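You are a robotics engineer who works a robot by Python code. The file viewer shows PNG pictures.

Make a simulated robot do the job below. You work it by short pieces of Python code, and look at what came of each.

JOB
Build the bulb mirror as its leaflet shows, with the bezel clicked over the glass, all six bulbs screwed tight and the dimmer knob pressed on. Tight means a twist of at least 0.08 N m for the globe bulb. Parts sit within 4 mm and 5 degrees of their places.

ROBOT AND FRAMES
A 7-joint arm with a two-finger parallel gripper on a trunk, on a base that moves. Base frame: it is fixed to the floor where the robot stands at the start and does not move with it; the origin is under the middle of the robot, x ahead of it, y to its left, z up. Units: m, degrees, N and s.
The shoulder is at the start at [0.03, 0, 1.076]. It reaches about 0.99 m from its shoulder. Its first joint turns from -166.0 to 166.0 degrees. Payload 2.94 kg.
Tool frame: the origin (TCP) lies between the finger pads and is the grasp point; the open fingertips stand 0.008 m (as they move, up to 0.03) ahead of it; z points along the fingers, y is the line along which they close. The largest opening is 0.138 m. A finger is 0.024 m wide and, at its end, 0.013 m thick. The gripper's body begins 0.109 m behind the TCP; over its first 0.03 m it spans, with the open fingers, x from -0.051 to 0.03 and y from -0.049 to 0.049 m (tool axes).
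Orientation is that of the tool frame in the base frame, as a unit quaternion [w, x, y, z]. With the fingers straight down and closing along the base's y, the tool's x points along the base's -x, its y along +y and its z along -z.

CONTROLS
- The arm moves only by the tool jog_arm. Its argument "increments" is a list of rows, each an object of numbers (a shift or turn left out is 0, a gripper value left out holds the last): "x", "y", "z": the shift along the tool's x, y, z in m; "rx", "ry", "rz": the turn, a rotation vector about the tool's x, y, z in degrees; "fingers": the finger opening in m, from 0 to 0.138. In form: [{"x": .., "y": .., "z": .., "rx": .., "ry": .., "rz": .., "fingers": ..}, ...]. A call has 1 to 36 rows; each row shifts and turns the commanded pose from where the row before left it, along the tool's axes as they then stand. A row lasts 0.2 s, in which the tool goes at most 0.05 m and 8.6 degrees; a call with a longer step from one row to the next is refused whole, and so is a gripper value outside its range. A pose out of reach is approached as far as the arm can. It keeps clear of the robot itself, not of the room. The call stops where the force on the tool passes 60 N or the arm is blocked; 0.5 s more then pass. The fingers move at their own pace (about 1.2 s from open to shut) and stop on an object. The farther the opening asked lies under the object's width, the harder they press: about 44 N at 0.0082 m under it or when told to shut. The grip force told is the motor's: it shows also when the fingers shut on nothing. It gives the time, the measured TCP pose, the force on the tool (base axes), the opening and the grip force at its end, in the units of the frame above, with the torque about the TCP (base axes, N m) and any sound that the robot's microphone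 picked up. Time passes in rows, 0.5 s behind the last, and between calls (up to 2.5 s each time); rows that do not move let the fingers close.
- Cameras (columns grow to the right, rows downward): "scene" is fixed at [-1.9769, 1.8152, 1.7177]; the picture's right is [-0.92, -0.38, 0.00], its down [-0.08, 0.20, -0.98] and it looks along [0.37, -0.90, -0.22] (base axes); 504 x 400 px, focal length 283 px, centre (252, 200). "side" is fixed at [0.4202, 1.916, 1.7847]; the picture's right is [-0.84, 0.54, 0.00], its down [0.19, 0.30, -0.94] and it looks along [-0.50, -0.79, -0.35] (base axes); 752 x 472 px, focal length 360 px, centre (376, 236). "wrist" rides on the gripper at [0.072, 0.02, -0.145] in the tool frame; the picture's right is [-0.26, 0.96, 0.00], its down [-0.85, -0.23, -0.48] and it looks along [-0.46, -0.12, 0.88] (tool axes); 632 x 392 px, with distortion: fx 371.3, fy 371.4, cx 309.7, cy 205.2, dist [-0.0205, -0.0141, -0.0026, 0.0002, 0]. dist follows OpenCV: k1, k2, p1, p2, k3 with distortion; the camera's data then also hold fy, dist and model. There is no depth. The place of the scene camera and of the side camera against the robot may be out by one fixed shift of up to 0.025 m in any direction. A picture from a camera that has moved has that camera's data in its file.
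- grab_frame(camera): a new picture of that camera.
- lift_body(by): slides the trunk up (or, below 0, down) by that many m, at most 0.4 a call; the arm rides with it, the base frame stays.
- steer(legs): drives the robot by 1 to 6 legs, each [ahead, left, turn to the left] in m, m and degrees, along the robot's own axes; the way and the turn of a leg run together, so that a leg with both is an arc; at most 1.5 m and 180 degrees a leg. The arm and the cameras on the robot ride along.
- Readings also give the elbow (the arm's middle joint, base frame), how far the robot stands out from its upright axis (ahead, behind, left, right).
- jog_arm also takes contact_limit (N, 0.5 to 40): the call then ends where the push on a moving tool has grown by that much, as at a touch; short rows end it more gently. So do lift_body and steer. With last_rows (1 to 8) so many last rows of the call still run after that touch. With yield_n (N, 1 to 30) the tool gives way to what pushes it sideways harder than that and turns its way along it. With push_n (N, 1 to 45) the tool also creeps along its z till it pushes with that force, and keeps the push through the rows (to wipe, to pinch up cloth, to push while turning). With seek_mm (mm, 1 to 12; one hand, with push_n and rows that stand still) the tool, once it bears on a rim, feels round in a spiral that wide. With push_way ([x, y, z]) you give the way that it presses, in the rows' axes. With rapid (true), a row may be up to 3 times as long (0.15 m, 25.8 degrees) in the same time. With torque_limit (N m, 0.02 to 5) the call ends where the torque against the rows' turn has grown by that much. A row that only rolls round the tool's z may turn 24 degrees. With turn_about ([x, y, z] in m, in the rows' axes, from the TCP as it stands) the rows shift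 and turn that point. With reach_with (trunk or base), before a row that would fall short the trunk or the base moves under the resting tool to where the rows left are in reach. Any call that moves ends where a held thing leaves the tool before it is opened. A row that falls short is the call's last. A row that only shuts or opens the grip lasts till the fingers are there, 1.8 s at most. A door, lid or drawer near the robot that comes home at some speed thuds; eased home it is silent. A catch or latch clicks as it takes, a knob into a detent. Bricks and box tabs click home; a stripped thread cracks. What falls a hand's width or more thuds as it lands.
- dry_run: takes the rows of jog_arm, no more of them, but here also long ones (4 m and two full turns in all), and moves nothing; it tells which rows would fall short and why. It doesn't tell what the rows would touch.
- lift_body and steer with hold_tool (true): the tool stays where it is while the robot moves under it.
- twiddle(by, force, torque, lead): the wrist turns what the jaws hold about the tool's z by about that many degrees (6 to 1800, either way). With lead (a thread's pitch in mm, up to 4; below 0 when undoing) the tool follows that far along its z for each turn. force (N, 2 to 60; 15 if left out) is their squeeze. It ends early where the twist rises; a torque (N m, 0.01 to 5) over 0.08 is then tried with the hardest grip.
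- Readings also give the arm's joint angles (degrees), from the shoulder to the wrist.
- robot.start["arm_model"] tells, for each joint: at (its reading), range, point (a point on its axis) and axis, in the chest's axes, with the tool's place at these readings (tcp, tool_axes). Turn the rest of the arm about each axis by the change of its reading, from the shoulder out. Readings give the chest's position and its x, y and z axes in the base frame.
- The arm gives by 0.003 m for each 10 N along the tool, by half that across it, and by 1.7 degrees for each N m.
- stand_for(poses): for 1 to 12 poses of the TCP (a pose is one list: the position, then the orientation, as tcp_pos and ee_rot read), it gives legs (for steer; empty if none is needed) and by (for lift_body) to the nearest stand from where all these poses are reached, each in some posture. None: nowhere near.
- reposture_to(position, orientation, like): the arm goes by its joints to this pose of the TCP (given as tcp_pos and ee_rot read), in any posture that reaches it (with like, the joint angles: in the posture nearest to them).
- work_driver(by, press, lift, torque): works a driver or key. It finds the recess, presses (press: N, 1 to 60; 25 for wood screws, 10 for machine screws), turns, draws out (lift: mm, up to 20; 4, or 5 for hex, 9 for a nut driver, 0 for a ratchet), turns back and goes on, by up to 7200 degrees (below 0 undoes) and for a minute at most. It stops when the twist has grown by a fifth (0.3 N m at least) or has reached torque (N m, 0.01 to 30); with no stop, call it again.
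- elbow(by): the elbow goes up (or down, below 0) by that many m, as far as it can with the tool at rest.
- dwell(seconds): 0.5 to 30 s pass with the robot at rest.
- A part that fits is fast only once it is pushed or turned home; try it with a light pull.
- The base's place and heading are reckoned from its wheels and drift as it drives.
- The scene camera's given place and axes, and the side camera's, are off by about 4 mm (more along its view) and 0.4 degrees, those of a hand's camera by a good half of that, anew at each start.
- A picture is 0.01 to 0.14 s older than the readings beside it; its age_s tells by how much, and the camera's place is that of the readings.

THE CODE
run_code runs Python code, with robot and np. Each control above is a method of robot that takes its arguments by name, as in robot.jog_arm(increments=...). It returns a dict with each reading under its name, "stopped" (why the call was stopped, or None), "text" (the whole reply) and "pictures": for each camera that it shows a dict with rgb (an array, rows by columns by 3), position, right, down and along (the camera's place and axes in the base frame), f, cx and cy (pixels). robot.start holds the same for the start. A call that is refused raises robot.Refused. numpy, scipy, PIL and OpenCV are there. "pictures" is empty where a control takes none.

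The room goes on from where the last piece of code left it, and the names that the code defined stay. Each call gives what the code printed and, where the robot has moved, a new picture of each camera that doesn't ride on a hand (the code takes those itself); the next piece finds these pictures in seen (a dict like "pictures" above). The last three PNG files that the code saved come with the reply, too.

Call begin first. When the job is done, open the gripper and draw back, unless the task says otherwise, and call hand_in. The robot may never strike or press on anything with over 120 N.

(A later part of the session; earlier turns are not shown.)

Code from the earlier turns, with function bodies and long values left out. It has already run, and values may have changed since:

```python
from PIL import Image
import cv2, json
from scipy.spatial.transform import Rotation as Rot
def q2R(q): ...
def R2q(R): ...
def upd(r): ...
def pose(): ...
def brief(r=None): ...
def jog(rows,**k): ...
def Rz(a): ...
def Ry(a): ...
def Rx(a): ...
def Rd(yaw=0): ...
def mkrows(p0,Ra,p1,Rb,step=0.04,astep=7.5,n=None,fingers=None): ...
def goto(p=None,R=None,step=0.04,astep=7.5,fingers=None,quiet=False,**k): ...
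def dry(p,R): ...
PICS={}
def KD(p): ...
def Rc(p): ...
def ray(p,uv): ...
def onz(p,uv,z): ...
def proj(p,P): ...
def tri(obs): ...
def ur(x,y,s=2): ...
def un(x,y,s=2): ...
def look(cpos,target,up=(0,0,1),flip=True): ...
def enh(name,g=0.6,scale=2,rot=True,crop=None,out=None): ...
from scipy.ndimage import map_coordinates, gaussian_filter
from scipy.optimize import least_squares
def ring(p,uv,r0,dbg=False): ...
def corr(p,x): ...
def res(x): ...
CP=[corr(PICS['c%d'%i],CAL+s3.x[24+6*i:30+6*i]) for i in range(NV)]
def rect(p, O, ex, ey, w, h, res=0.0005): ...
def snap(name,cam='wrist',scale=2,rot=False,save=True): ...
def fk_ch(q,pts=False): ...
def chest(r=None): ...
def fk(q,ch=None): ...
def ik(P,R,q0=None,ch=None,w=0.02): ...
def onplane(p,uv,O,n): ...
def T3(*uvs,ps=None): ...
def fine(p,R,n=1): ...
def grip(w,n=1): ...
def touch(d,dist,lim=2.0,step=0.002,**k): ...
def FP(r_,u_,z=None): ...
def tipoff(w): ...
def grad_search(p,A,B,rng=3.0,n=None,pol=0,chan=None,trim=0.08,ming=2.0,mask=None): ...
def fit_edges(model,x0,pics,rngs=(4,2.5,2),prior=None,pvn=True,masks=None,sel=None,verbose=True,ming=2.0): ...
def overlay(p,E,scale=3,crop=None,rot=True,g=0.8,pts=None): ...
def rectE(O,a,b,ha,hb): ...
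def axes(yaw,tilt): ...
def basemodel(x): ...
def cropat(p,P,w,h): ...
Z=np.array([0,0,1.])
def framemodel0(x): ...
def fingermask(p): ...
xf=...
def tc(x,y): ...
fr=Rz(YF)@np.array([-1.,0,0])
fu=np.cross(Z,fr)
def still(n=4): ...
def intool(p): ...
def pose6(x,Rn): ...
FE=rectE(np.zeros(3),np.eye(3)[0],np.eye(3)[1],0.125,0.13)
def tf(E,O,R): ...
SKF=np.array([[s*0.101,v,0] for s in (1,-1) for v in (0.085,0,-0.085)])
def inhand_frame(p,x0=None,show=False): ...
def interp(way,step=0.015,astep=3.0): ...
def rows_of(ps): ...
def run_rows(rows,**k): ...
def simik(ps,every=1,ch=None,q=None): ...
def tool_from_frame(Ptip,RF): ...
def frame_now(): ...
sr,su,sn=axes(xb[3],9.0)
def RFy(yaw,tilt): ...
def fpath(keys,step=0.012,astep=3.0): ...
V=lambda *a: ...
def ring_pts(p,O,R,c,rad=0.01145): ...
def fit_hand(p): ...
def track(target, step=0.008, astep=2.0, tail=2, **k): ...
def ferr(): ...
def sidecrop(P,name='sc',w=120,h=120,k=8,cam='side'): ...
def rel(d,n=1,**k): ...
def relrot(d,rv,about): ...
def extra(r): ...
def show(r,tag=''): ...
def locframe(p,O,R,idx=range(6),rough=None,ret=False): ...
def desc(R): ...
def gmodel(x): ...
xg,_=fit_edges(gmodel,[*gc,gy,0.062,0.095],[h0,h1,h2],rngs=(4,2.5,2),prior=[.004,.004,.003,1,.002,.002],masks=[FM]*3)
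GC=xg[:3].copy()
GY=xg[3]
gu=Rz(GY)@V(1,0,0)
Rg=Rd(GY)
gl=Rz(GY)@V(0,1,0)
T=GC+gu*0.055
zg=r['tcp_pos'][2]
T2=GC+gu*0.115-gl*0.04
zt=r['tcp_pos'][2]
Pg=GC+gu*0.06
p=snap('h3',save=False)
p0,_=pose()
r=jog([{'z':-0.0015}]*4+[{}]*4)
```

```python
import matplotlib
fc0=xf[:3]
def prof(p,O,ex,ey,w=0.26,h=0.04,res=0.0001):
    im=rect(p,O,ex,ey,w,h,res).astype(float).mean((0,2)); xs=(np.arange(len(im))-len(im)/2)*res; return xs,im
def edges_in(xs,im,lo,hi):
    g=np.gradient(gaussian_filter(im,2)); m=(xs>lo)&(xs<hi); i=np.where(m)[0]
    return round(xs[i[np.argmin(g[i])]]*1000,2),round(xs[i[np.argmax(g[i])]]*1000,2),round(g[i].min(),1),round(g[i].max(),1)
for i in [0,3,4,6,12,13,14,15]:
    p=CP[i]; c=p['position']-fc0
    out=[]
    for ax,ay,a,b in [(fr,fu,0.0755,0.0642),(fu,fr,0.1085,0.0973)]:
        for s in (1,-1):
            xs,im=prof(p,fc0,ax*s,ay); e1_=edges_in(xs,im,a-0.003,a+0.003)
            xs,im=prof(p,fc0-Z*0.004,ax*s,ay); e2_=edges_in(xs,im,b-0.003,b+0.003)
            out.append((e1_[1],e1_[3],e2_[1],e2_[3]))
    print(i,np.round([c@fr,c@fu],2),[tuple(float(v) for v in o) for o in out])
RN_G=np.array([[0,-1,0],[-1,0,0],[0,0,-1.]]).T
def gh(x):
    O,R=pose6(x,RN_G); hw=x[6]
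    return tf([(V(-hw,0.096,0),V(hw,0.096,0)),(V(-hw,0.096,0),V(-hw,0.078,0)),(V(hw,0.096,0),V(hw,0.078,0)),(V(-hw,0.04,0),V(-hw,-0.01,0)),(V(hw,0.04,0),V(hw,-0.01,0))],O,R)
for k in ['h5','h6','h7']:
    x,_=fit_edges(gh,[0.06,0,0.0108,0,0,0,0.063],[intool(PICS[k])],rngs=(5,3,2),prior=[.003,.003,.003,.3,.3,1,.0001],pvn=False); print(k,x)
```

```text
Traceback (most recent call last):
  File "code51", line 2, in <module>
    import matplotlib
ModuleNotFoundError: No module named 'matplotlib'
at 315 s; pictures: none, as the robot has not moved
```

```python
fc0=xf[:3]
def prof(p,O,ex,ey,w=0.26,h=0.04,res=0.0001):
    im=rect(p,O,ex,ey,w,h,res).astype(float).mean((0,2)); xs=(np.arange(len(im))-len(im)/2)*res; return xs,im
def edges_in(xs,im,lo,hi):
    g=np.gradient(gaussian_filter(im,2)); m=(xs>lo)&(xs<hi); i=np.where(m)[0]
    return round(xs[i[np.argmin(g[i])]]*1000,2),round(xs[i[np.argmax(g[i])]]*1000,2),round(g[i].min(),1),round(g[i].max(),1)
for i in [0,3,4,6,12,13,14,15]:
    p=CP[i]; c=p['position']-fc0
    out=[]
    for ax,ay,a,b in [(fr,fu,0.0755,0.0642),(fu,fr,0.1085,0.0973)]:
        for s in (1,-1):
            xs,im=prof(p,fc0,ax*s,ay); e1_=edges_in(xs,im,a-0.003,a+0.003)
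            xs,im=prof(p,fc0-Z*0.004,ax*s,ay); e2_=edges_in(xs,im,b-0.003,b+0.003)
            out.append((e1_[1],e1_[3],e2_[1],e2_[3]))
    print(i,np.round([c@fr,c@fu],2),[tuple(float(v) for v in o) for o in out])
RN_G=np.array([[0,-1,0],[-1,0,0],[0,0,-1.]]).T
def gh(x):
    O,R=pose6(x,RN_G); hw=x[6]
    return tf([(V(-hw,0.096,0),V(hw,0.096,0)),(V(-hw,0.096,0),V(-hw,0.078,0)),(V(hw,0.096,0),V(hw,0.078,0)),(V(-hw,0.04,0),V(-hw,-0.01,0)),(V(hw,0.04,0),V(hw,-0.01,0))],O,R)
for k in ['h5','h6','h7']:
    x,_=fit_edges(gh,[0.06,0,0.0108,0,0,0,0.063],[intool(PICS[k])],rngs=(5,3,2),prior=[.003,.003,.003,.3,.3,1,.0001],pvn=False); print(k,x)
```

```text
0 [0.09 0.05] [(75.8, 1.9, 64.7, 1.5), (75.2, 4.0, 64.3, 4.6), (108.2, 2.2, 97.8, 2.7), (108.1, 5.1, 97.4, 5.1)]
3 [ 0.04 -0.11] [(76.0, 2.6, 64.9, 3.2), (75.1, 4.6, 64.4, 4.7), (108.0, 3.5, 97.3, 4.4), (108.5, 4.2, 97.6, 4.2)]
4 [0.09 0.06] [(75.6, 2.0, 64.7, 2.0), (74.9, 4.6, 64.2, 5.2), (108.4, 2.7, 97.6, 2.8), (108.1, 5.1, 97.2, 5.5)]
6 [0.03 0.21] [(75.5, 2.8, 64.4, 2.5), (75.4, 3.6, 64.4, 4.4), (108.2, 0.9, 97.4, 0.8), (107.9, 4.1, 97.2, 4.8)]
12 [-0.01  0.17] [(75.0, 5.4, 64.3, 5.3), (74.8, 4.2, 64.1, 4.5), (108.6, 1.0, 97.8, 0.9), (105.5, 0.0, 94.3, 0.0)]
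13 [-0.    0.03] [(75.0, 5.5, 64.3, 5.9), (74.9, 4.5, 64.2, 5.1), (105.5, 0.0, 94.3, 0.0), (108.3, 4.9, 97.3, 6.0)]
14 [ 0.   -0.15] [(75.2, 5.7, 64.6, 5.0), (74.9, 4.4, 64.2, 4.5), (105.5, 0.0, 94.3, 0.0), (108.6, 4.4, 97.7, 3.7)]
15 [-0.   -0.01] [(75.0, 5.8, 64.3, 5.8), (75.0, 5.1, 64.3, 5.7), (108.0, 4.9, 97.4, 4.9), (105.5, 0.0, 94.3, 0.0)]
n 68 median px 0.06 inl 0.96
h5 [ 0.0589  0.0005  0.0114 -0.0975 -0.1867  0.0448  0.063 ]
n 70 median px 0.08 inl 0.93
h6 [ 0.059   0.      0.0117 -0.0206 -0.0405  0.3394  0.063 ]
n 71 median px 0.07 inl 0.93
h7 [ 0.0591  0.      0.0117 -0.0443 -0.07    0.3198  0.063 ]
at 315 s; pictures: none, as the robot has not moved
```

```python
GO,GR=pose6([0.0591,0.0,0.0114,0,0,0.32],RN_G)
GB=V(0,-0.096,-0.003)   # bottom back edge of the glass, in its own axes
def tool_from_obj(Pref,Robj,ref,O_,R_):
    Rt=Robj@R_.T; return Pref-Robj@ref-Rt@O_,Rt
FO=V(0.7545,-0.0868,0.9463); FR=RFy(11.0,10.05)
def gtool(r_=0,u_=0,n_=0,rel_=3.6):
    # bottom back edge at (r,u,n) from its seat
    seat=FO+FR@V(r_,-0.097+u_,-0.0075+n_)
    return tool_from_obj(seat,FR@Rx(rel_),GB,GO,GR)
def gerr():
    p,R=pose(); Rg_=R@GR; b=p+R@GO+Rg_@GB
    return np.round((FR.T@(b-FO)-V(0,-0.097,-0.0075))*1000,1),np.round(np.degrees(Rot.from_matrix(FR.T@Rg_).as_rotvec()),2)
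p0,R0_=pose()
mid=(V(0.54,-0.26,1.06),RFy(5,45)@GR.T)
way=[(p0,R0_),(p0+[0,0,0.17],R0_),mid,gtool(0,0.03,0.10)]
ps=interp(way,0.012,2.5); print(len(ps),gtool(0,0.03,0.10)[0],gtool()[0]); print(robot.dry_run(increments=rows_of(interp(way+[gtool()],0.05,8)))['text'])
r=run_rows(rows_of(ps)+[{},{}]); show(r); print(r['joint angles'],gerr())
snap('i0',save=False); enh('i0',0.8)
```

```text
54 [ 0.6566 -0.1055  1.0522] [ 0.7481 -0.0877  1.0052]
every row is in reach
 pos [0.6576, -0.1034, 1.0496] q [0.663, -0.075, 0.743, 0.059] F [0.28, 0.2, -1.77] T [0.03, 0.02, -0.01] w 0.1261 gf 34.5
[49.1, 61.1, 72.7, 124.4, 5.0, -57.4, -60.0] (array([-0.9, 27.6, 98.5]), array([ 3.47, -0.16,  0.34]))
at 327 s; pictures: scene, side, i0.png
```

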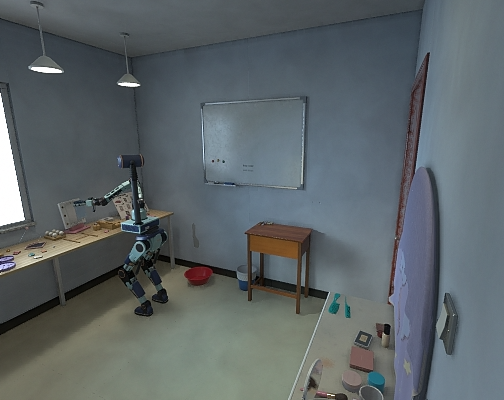

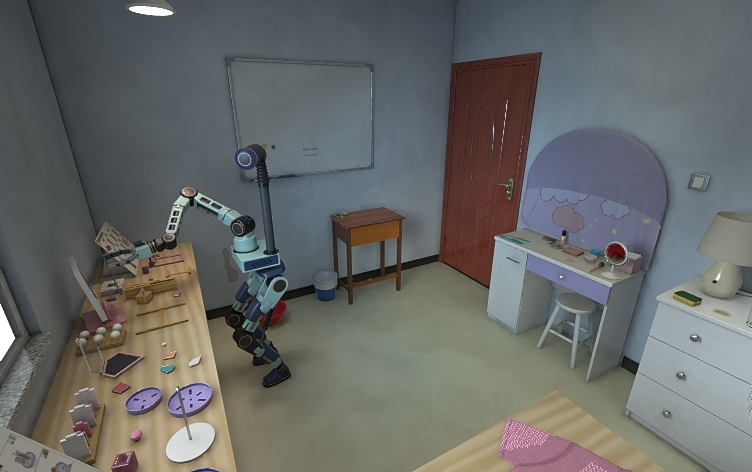

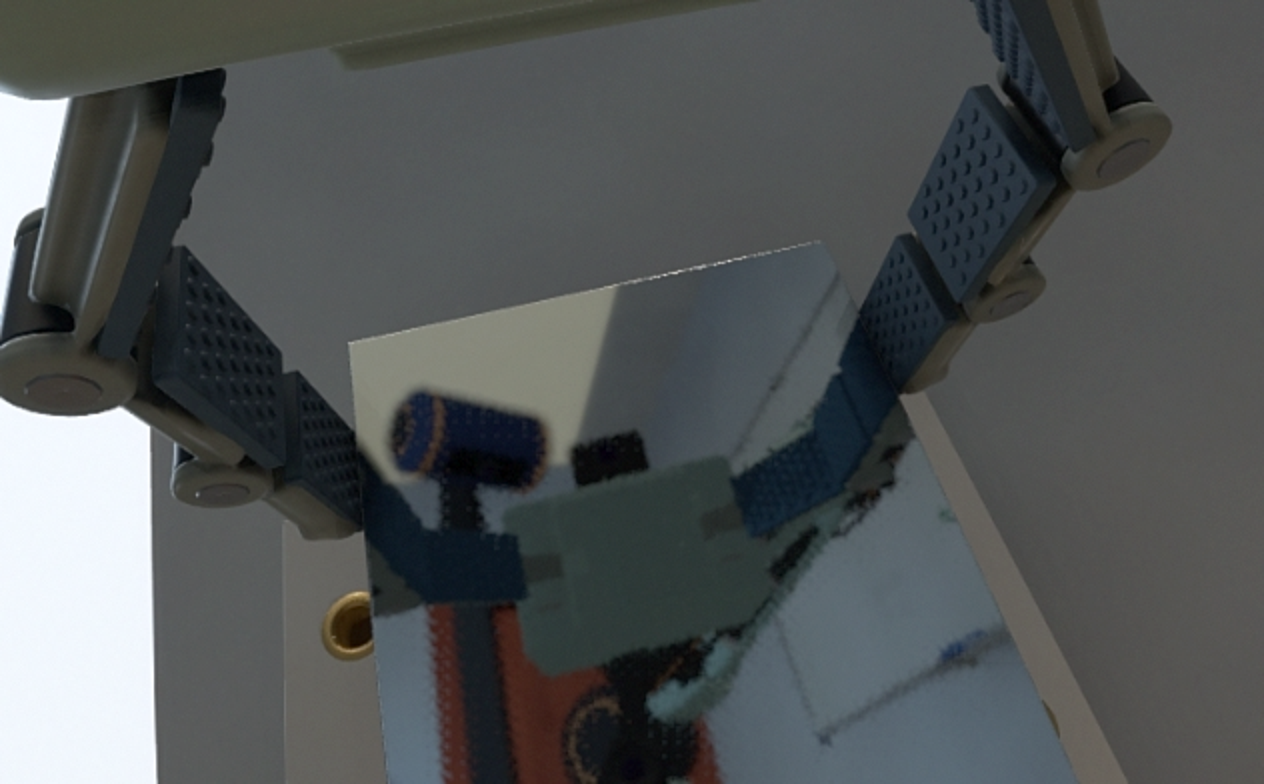

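```python
x,_=fit_edges(gh,[0.059,0,0.0117,0,0,0.3,0.063],[intool(PICS['i0'])],rngs=(5,3,2),prior=[.003,.003,.003,.3,.3,1,.0001],pvn=False); print(x)
r=track(gtool(0,0.004,0.018),0.008); show(r); print(gerr())
p=snap('i1',save=False)
Image.fromarray(overlay(p,tf(FE,FO,FR),2,pts=FO+SKF@FR.T)).save('i1.png')
```

```text
n 65 median px 0.27 inl 0.85
[ 0.06    0.0002  0.0109 -0.4085 -0.1504  0.435   0.063 ]
 pos [0.7318, -0.0904, 1.0119] q [0.662, -0.072, 0.743, 0.062] F [-0.12, 0.08, -2.11] T [0.0, 0.0, 0.0] w 0.1261 gf 33.4
(array([-0.8,  3.6, 17.9]), array([ 3.43, -0.11, -0.15]))
at 330 s; pictures: scene, side, i1.png
```

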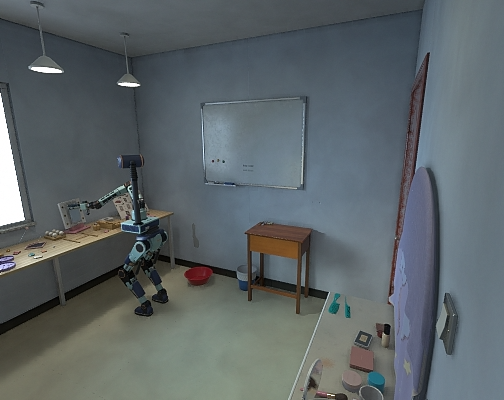

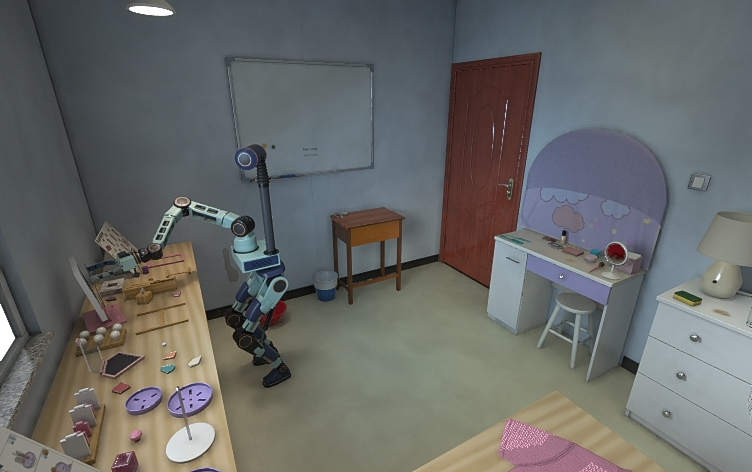

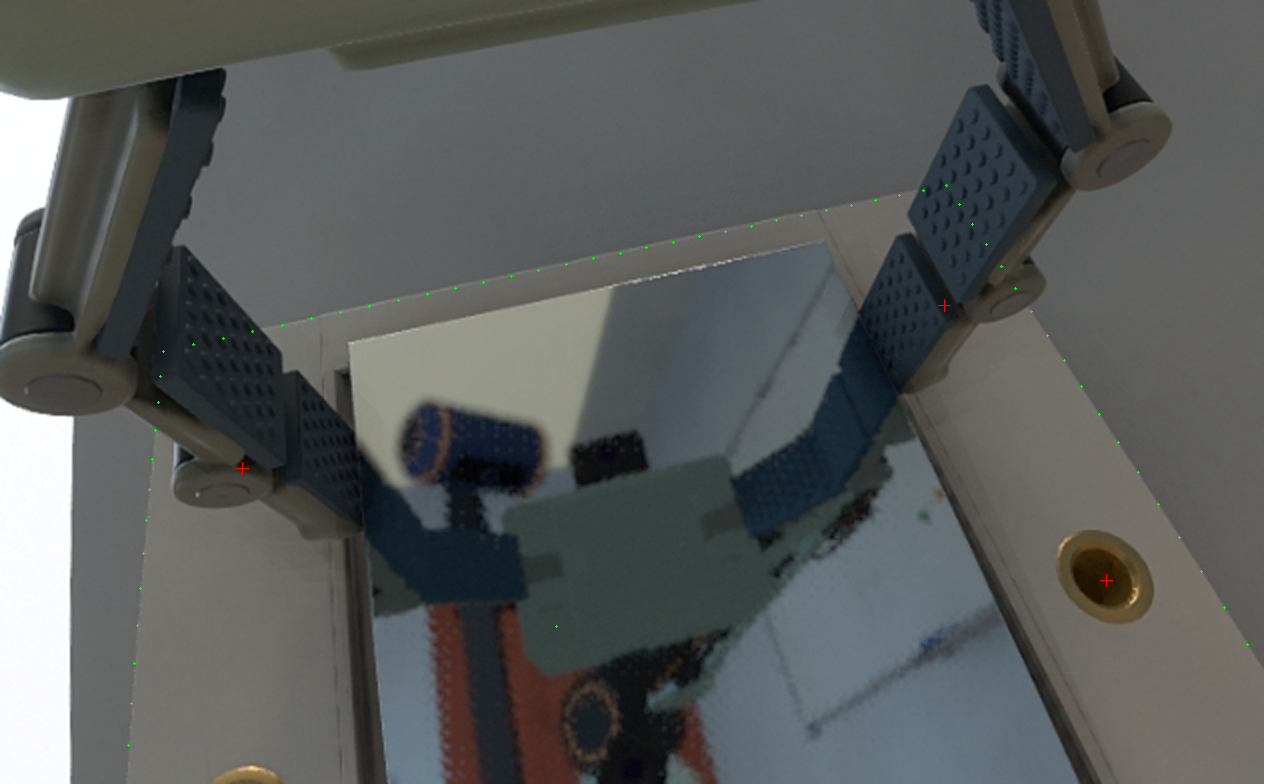

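```python
def ringE(c,rad=0.0115,n=10):
    q=[c+rad*V(np.cos(t),np.sin(t),0) for t in np.linspace(0,2*np.pi,n+1)]; return list(zip(q[:-1],q[1:]))
EF2=[(V(-0.085,0.13,0),V(0.105,0.13,0)),(V(-0.125,0.085,0),V(-0.125,0.005,0)),(V(0.125,0.07,0),V(0.125,-0.035,0))]
def fit_frame_tool(p,E=EF2,socks=(1,),rngs=(4,2.5,2),pri=(.004,.004,.004,.5,.5,.5)):
    q=intool(p); tp,tR=p['tcp']; O0=tR.T@(FO-tp); Rn=tR.T@FR; x0=np.r_[O0,0,0,0]; x=x0.copy()
    ob={}
    for j in socks:
        Pw=O0+Rn@SKF[j]; o=ring(q,proj(q,Pw)[0],0.0115*371/((Pw-q['position'])@q['along']))
        if o is not None and o[2]<0.03: ob[j]=o[0]
    th=np.linspace(0,2*np.pi,24,endpoint=False); circ=np.stack([np.cos(th),np.sin(th),0*th],1)*0.0115
    for rng in rngs:
        M=[]
        for k,(A,B) in enumerate(tf(E,*pose6(x,Rn))):
            for t,u,nn in grad_search(q,A,B,rng,n=25,trim=0.02): M.append((k,t,*u,*nn))
        M=np.array(M); Kk=M[:,0].astype(int)
        def f(x):
            O,R=pose6(x,Rn); EE=np.array(tf(E,O,R)); Pw=EE[Kk,0]+(EE[Kk,1]-EE[Kk,0])*M[:,1:2]
            out=[((proj(q,Pw)-M[:,2:4])*M[:,4:6]).sum(1)/0.4]
            for j,o in ob.items():
                uv=proj(q,O+(SKF[j]+circ)@R.T); out.append(((uv.max(0)+uv.min(0))/2-o)/0.15)
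            return np.r_[np.concatenate(out),(x-x0)/np.array(pri)]
        s=least_squares(f,x,x_scale=[1e-3]*3+[.1]*3,loss='soft_l1'); x=s.x
    print('frame fit n',len(M),list(ob),'med',np.median(abs(s.fun[:len(M)])*.4).round(2),'delta',(x-x0)*([1000]*3+[1]*3))
    return pose6(x,Rn)
def grel(p):
    O,R=fit_frame_tool(p); b=GO+GR@GB
    return np.round((R.T@(b-O)-V(0,-0.097,-0.0075))*1000,1),np.round(np.degrees(Rot.from_matrix(R.T@GR).as_rotvec()),2)
print(grel(PICS['i1']))
x,_=fit_edges(gh,[0.059,0,0.0117,0,0,0.3,0.063],[intool(PICS['i1'])],rngs=(4,2.5,2),prior=[.003,.003,.003,.3,.3,1,.0001],pvn=False); print(x)
a=PICS['h7']['rgb'][::-1,::-1]; b=PICS['i1']['rgb'][::-1,::-1]
cr_=[(160,155),(395,105),(170,352),(505,352)]
Image.fromarray(np.vstack([np.hstack([cv2.resize(np.clip(im[y:y+40,x:x+40]*1.6,0,255).astype(np.uint8),None,fx=8,fy=8,interpolation=cv2.INTER_NEAREST) for x,y in cr_]) for im in (a,b)])).save('m.png')
```

```text
frame fit n 70 [1] med 0.09 delta [-0.9651 -0.0258  1.1586 -0.1412 -0.1632 -0.0437]
(array([-1. ,  2.6, 19.3]), array([ 3.27, -0.25, -0.2 ]))
n 69 median px 0.11 inl 0.93
[ 0.0599  0.0002  0.0109 -0.4233 -0.0604  0.3549  0.063 ]
at 330 s; pictures: m.png
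```

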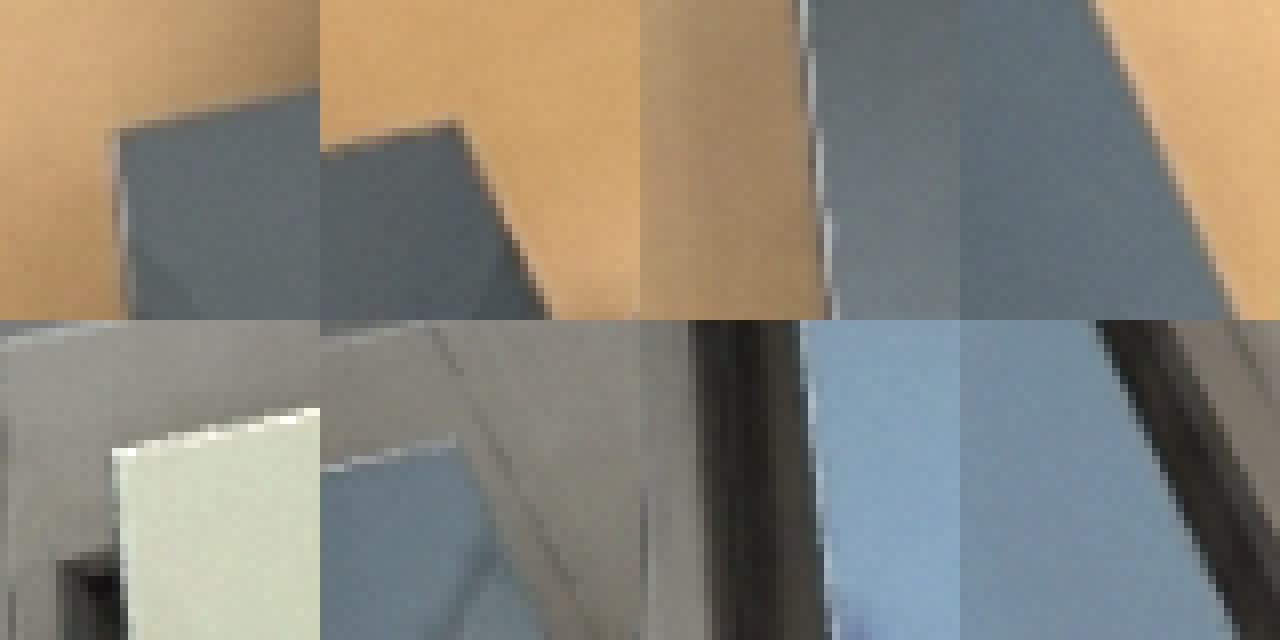

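```python
def gbot():
    p,R=pose(); return p+R@(GO+GR@GB)
def gmove(d_mm,rv=(0,0,0),n=1,tail=2,**k):
    rows=relrot(FR@V(*d_mm)/1000/n,FR@V(*rv)/n,gbot())*n
    return jog(rows+[{}]*tail,**k)
r=gmove((1.0,0.4,-12),(0.35,0.25,0.2),4); show(r); print(gerr()); snap('i2',save=False); print(grel(PICS['i2'])); enh('i2',0.8)
```

```text
pos [0.741, -0.0899, 1.0098] q [0.666, -0.077, 0.739, 0.062] F [0.32, -0.05, -2.17] T [-0.02, 0.01, -0.01] w 0.1261 gf 34.0
(array([1.6, 3.4, 6.9]), array([4.04, 0.25, 0.35]))
frame fit n 67 [1] med 0.1 delta [ 0.508  -0.1514 -0.5949 -0.1001 -0.1804 -0.0477]
(array([1.4, 4. , 6.7]), array([3.86, 0.15, 0.3 ]))
at 331 s; pictures: scene, side, i2.png
```

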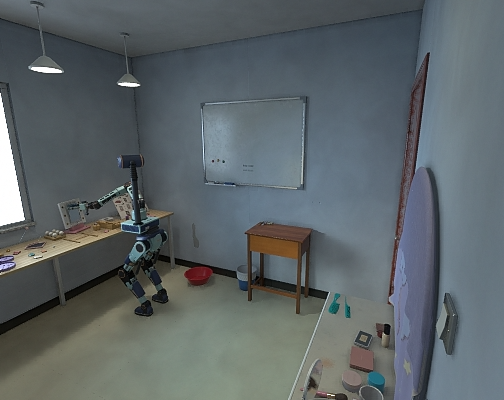

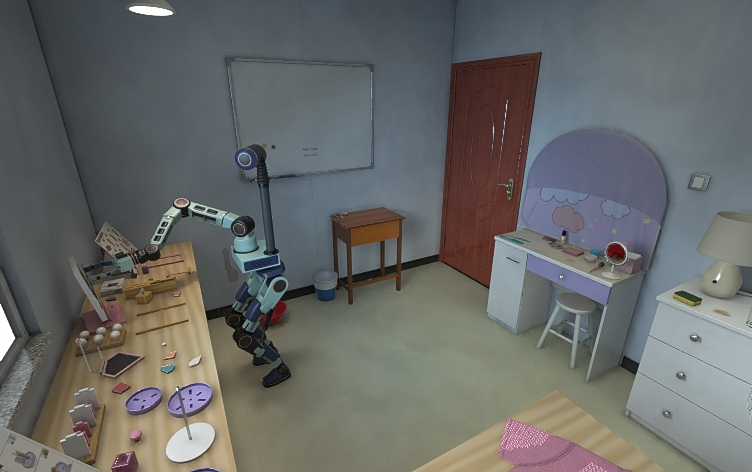

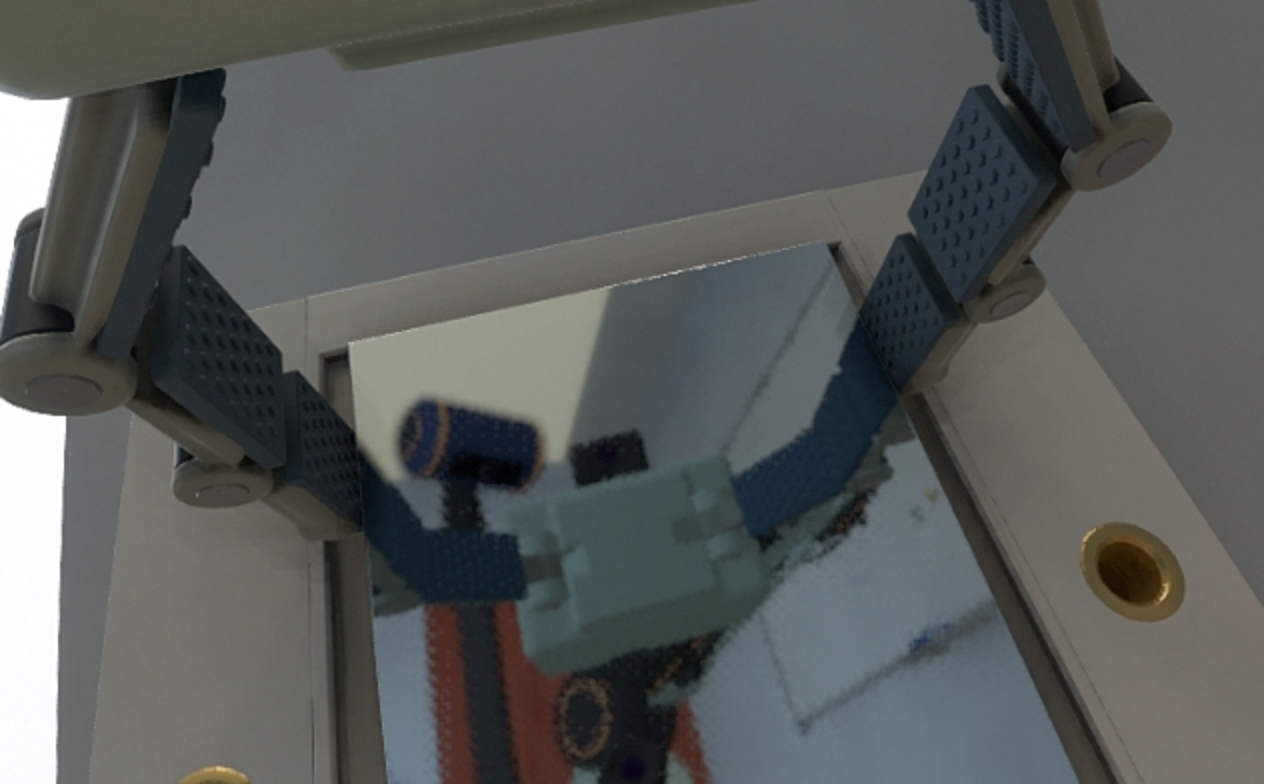

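```python
for i in range(3):
    e,a=grel(PICS['i2'])
    if abs(e[0])<0.4 and abs(a[2])<0.2: break
    r=gmove((-e[0]*0.6,(3.2-e[1])*0.6,(5.5-e[2])*0.6),((3.8-a[0])*0.5,-a[1]*0.5,-a[2]*0.5),1,tail=3); snap('i2',save=False); print(gerr(),grel(PICS['i2']))
show(r)
```

```text
frame fit n 67 [1] med 0.1 delta [ 0.508  -0.1514 -0.5949 -0.1001 -0.1804 -0.0477]
frame fit n 66 [1] med 0.11 delta [ 0.0974 -0.2669 -0.8385 -0.2492 -0.0187 -0.0626]
(array([1.1, 3.4, 6.8]), array([3.88, 0.42, 0.35])) (array([0.7, 3.6, 6. ]), array([3.86, 0.17, 0.27]))
frame fit n 66 [1] med 0.11 delta [ 0.0974 -0.2669 -0.8385 -0.2492 -0.0187 -0.0626]
frame fit n 66 [1] med 0.1 delta [ 0.1187 -0.2239 -0.856  -0.1489 -0.04    0.0158]
(array([-0.7,  3.2,  6.9]), array([ 3.77,  0.39, -0.24])) (array([-1. ,  3.4,  6.1]), array([ 3.73,  0.24, -0.23]))
frame fit n 66 [1] med 0.1 delta [ 0.1187 -0.2239 -0.856  -0.1489 -0.04    0.0158]
frame fit n 65 [1] med 0.11 delta [ 0.058  -0.3391 -0.6962 -0.2262 -0.1911 -0.0784]
(array([-0.5,  3.8,  6.3]), array([ 3.93,  0.46, -0.14])) (array([-0.9,  3.9,  6. ]), array([ 3.74,  0.23, -0.22]))
 pos [0.7418, -0.089, 1.0101] q [0.665, -0.075, 0.74, 0.066] F [0.03, -0.47, -1.68] T [-0.01, 0.0, -0.01] w 0.1261 gf 33.6
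at 334 s; pictures: scene, side
```

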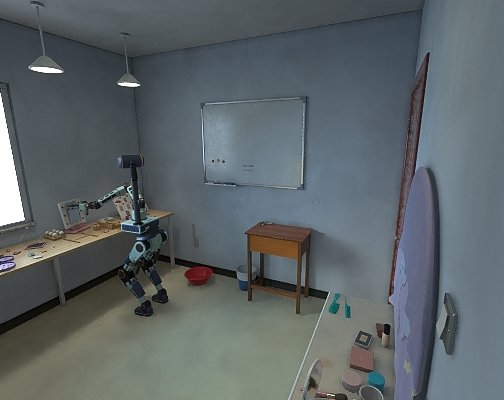

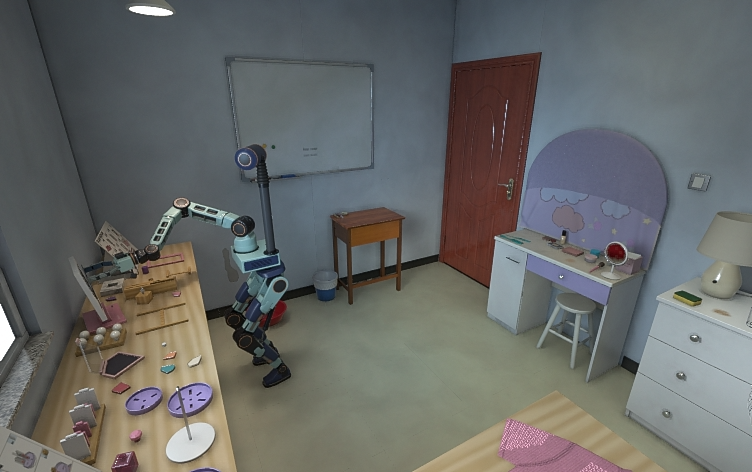

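```python
r=gmove((0.7,-0.5,-1.0),tail=3); snap('i2',save=False); print(gerr(),grel(PICS['i2']))
r=jog(rel(-FR[:,2]*0.008,16),contact_limit=1.3); show(r); r=still(); show(r); snap('i3',save=False); print(gerr(),grel(PICS['i3'])); enh('i3',0.8)
```

```text
frame fit n 66 [1] med 0.12 delta [-0.7073 -1.308   0.0429 -0.0535 -0.069  -0.0579]
(array([1.2, 4.2, 4.5]), array([ 3.76,  0.3 , -0.17])) (array([-0.2,  3.4,  4.6]), array([ 3.7 ,  0.25, -0.23]))
 pos [0.7471, -0.0884, 1.0099] q [0.662, -0.076, 0.742, 0.066] F [0.2, -0.8, -1.7] T [0.01, 0.09, -0.03] w 0.1261 gf 34.0
   >> stopped in row 9: the force on the tool changed by as much as was asked; the commanded pose now lies on the row's line, as far along as the tool got
 pos [0.7471, -0.0884, 1.0099] q [0.662, -0.076, 0.742, 0.066] F [-0.56, 0.14, -1.72] T [-0.03, 0.1, -0.02] w 0.1261 gf 34.1
frame fit n 65 [1] med 0.11 delta [-1.7322 -0.2688 -1.9313 -0.3563  0.1054 -0.1094]
(array([0.1, 4.4, 2.2]), array([ 3.51,  0.54, -0.09])) (array([-0.4,  2.8, -0. ]), array([ 3.62,  0.19, -0.21]))
at 338 s; pictures: scene, side, i3.png
```

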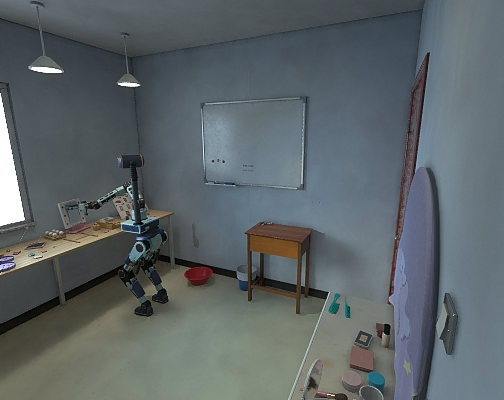

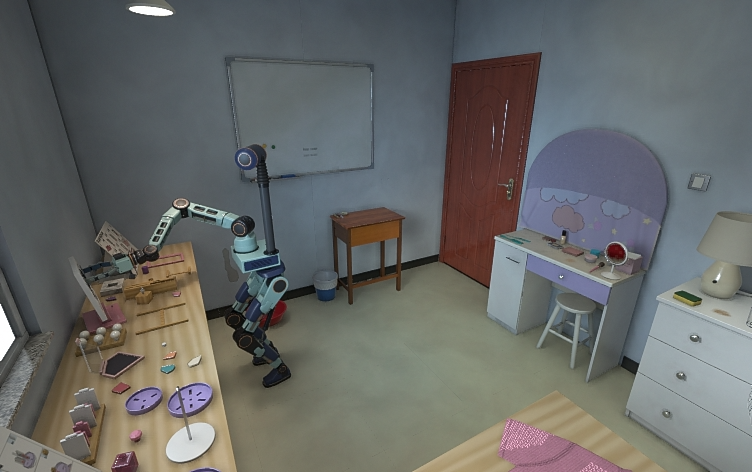

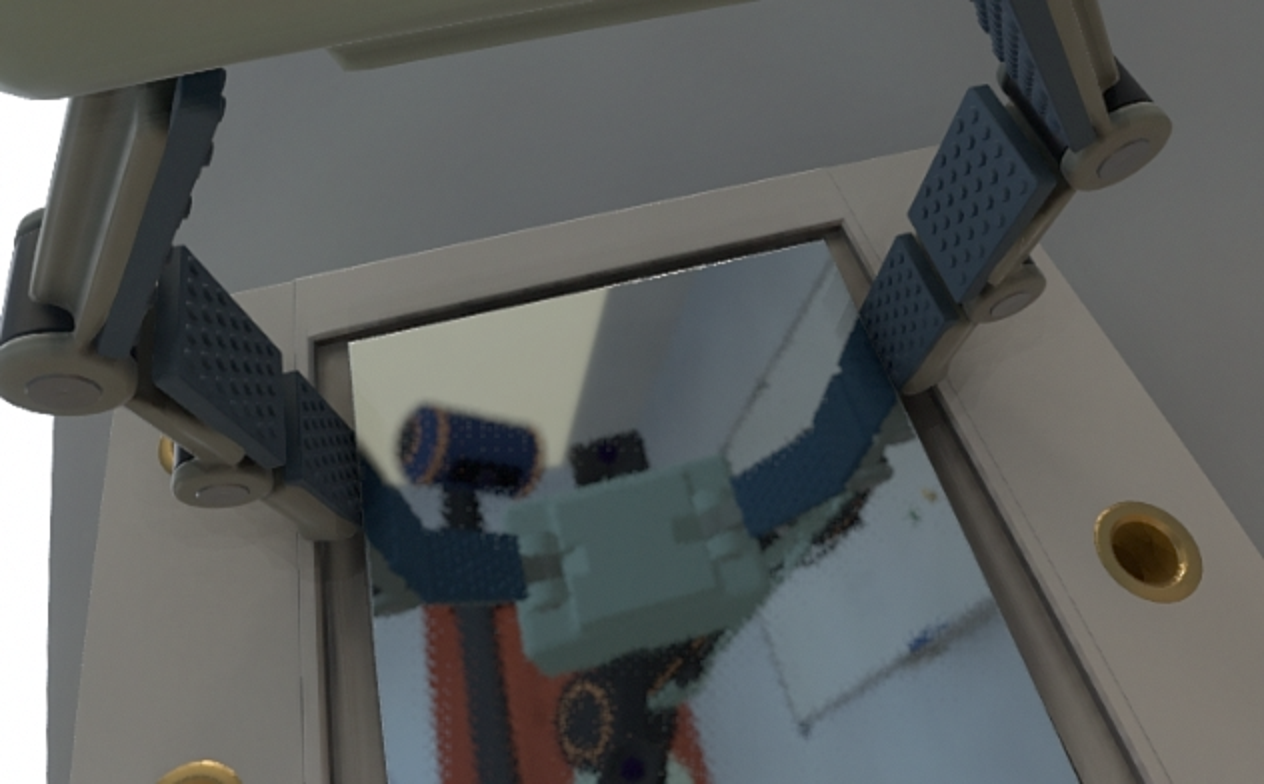

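```python
r=jog(rel(-FR[:,1]*0.006,14),contact_limit=2.0); show(r); r=still(); show(r); snap('i4',save=False); print(gerr(),grel(PICS['i4']))
```

```text
pos [0.7472, -0.089, 1.0061] q [0.665, -0.073, 0.741, 0.062] F [0.1, -0.2, 0.2] T [-0.12, -0.05, 0.02] w 0.1261 gf 34.5
   >> stopped in row 10: the force on the tool changed by as much as was asked; the commanded pose now lies on the row's line, as far along as the tool got
 pos [0.7472, -0.089, 1.0061] q [0.665, -0.073, 0.741, 0.062] F [0.43, 0.37, 0.17] T [-0.1, 0.0, 0.03] w 0.1261 gf 34.1
frame fit n 67 [1] med 0.1 delta [-0.1696 -0.7642 -0.8819 -0.1884 -0.0184 -0.0487]
(array([1. , 0.8, 0.7]), array([ 3.83, -0.05, -0.03])) (array([ 0.2,  0.7, -0.2]), array([ 3.82, -0.23, -0.08]))
at 342 s; pictures: scene, side
```

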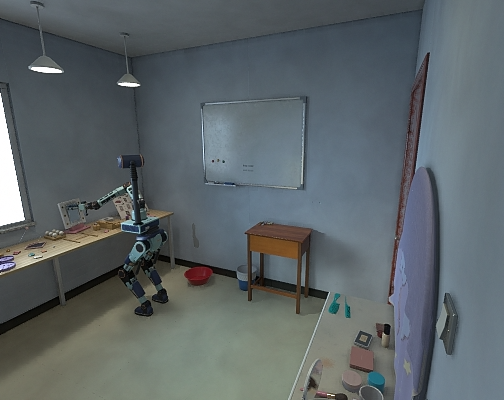

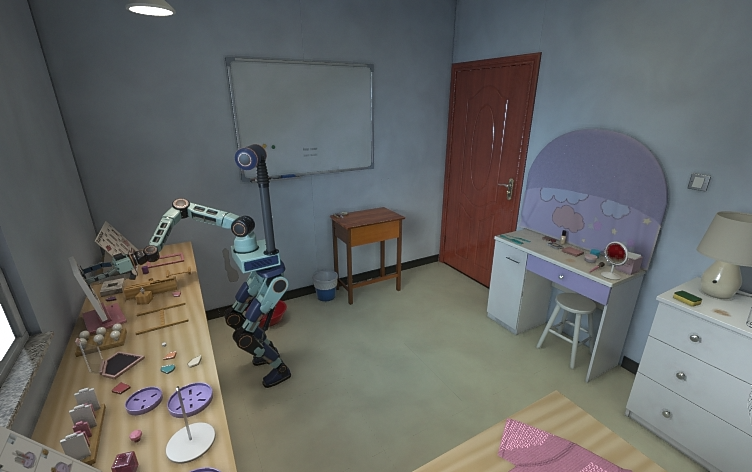

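```python
r=gmove((0,0,0),(-0.5,0,0),2,tail=3); show(r); snap('i4',save=False); print(grel(PICS['i4']))
r=jog([{'fingers':0.1245},{},{'fingers':0.130},{},{},{'fingers':0.136},{},{}]); show(r)
snap('i5',save=False); enh('i5',0.8)
r=jog([{'z':-0.004}]*4+[{'z':-0.02}]*4+[{'fingers':0.138}]); show(r)
snap('i6',save=False); enh('i6',0.8)
```

```text
pos [0.7492, -0.0891, 1.0067] q [0.661, -0.073, 0.744, 0.062] F [-0.09, 0.57, -0.64] T [0.02, 0.0, -0.02] w 0.1261 gf 34.0
frame fit n 67 [1] med 0.11 delta [-0.7923 -0.592  -0.3767 -0.2405  0.03   -0.0326]
(array([ 0.7,  0.7, -0.1]), array([ 3.3 , -0.27, -0.12]))
 pos [0.7493, -0.089, 1.0066] q [0.661, -0.073, 0.744, 0.062] F [-0.07, 0.04, 0.19] T [0.01, 0.02, 0.03] w 0.1357 gf 0.0
 pos [0.656, -0.1074, 1.0191] q [0.662, -0.073, 0.743, 0.061] F [0.4, 0.0, 0.5] T [-0.01, 0.0, 0.03] w 0.1357 gf 0.0
at 347 s; pictures: scene, side, i5.png, i6.png
```

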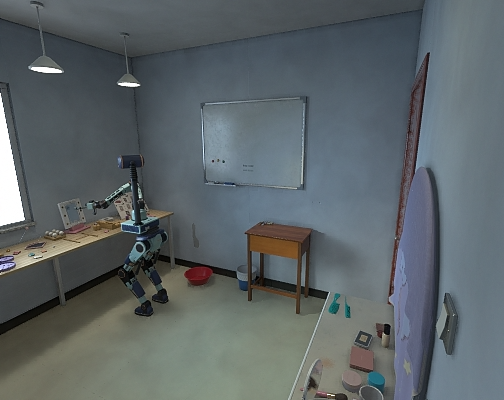

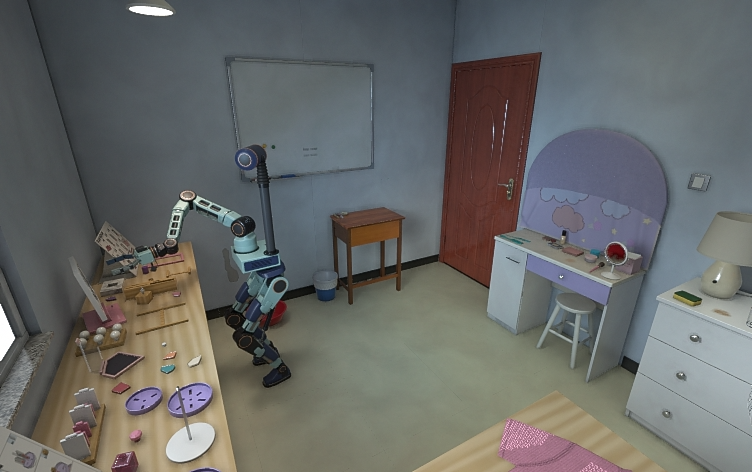

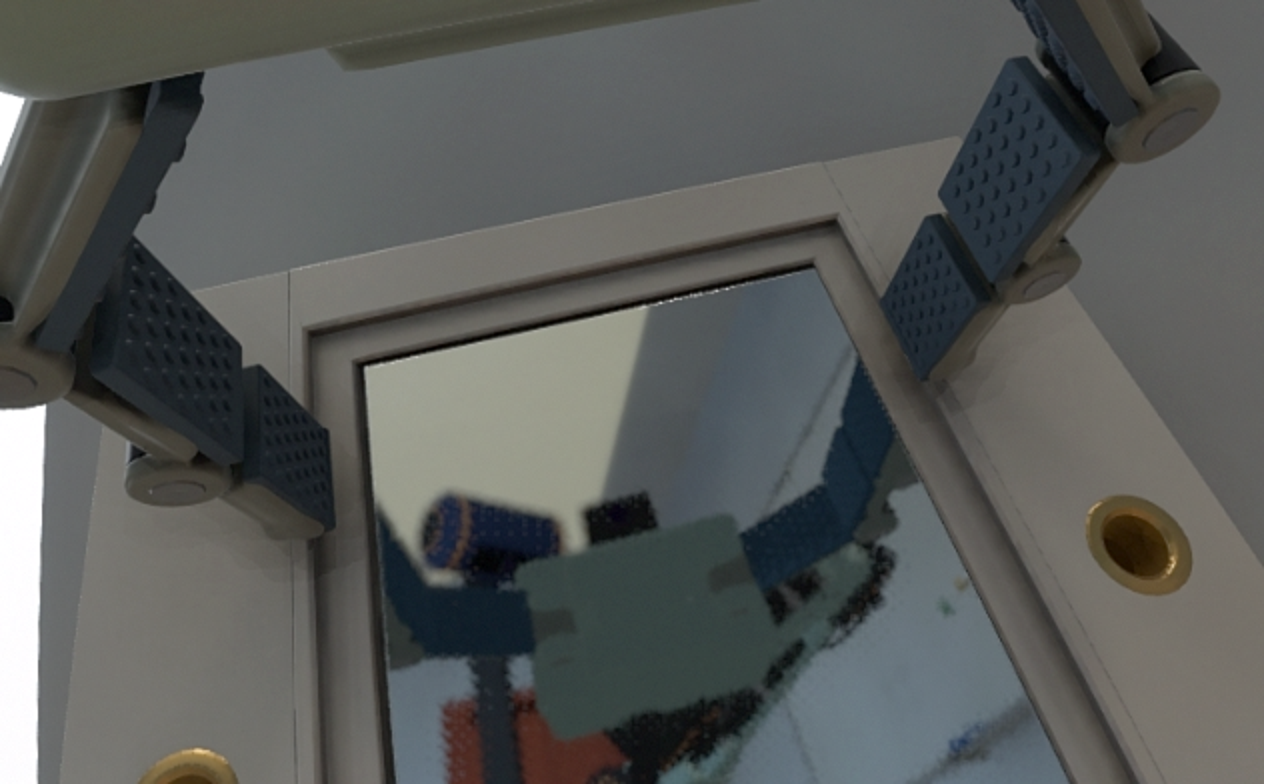

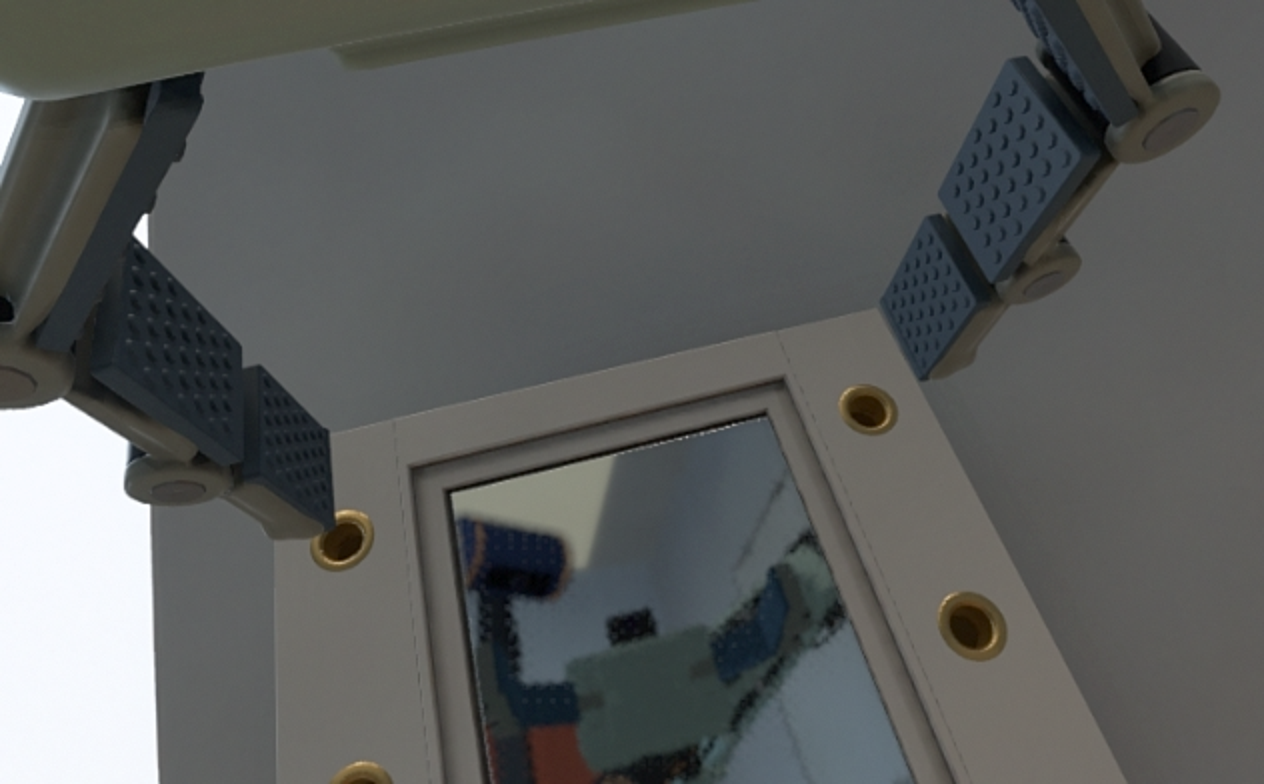

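```python
P,R=look([0.42,-0.15,1.12],FO-su*0.02,up=(0,0,1))
r=goto(P,R,quiet=True); print(r['joint angles']); p=snap('j0',save=False); enh('j0',0.8,3,crop=(150,20,480,392))
O,R,n,e=locframe(p,FO,FR); print(O,desc(R),n,e)
goto([0.45,-0.45,1.03],Rd(30),quiet=True)
r=upd(robot.elbow(by=0.1)); print(r['joint angles'],r['elbow'])
for i,(c,u) in enumerate([([0.30,-0.60,1.10],(1,0,0)),([0.36,-0.53,1.08],(0.8,-1,0)),([0.39,-0.70,1.09],(0.3,1,0))]):
    P,R=look(c,[0.40,-0.655,0.77],up=u); q,e,_=ik(P,R); print(P,q,e)
    if e<1:
        r=goto(P,R,quiet=True); print(r['joint angles'],np.round(pose()[0]-P,4)); snap('k%d'%i,rot=True,save=i!=1)
```

```text
[50.3, 25.4, 71.6, 110.9, 132.9, -35.4, -159.6]
[ 0.7536 -0.0876  0.9448] [10.94 10.57  0.17] 6 0.1769804610430583
[64.0, 88.8, 123.8, 99.3, 93.1, -114.8, -172.5] [0.1919, -0.5174, 1.104]
[ 0.3438 -0.6244  0.9454] [  89.9939   75.2891   94.807    99.3247   90.0038 -105.5857 -172.    ] 22.60380837030746
[ 0.3786 -0.5875  0.9291] [  81.733    85.9258  103.3002   81.082    92.4178 -115.     -142.7121] 0.0009208462036717625
[83.3, 72.4, 87.5, 81.5, 107.5, -101.2, -145.1] [-0.0012  0.0005 -0.0019]
[ 0.3929 -0.6797  0.9287] [  35.3906   38.6032  -11.2648   83.0929  -14.694    50.9233 -123.4095] 0.009079439686279897
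[80.0, 83.3, 99.5, 78.9, 89.9, -114.5, -172.5] [-0.0115  0.0731 -0.0016]
at 356 s; pictures: scene, side, j0.png, k2.png
```

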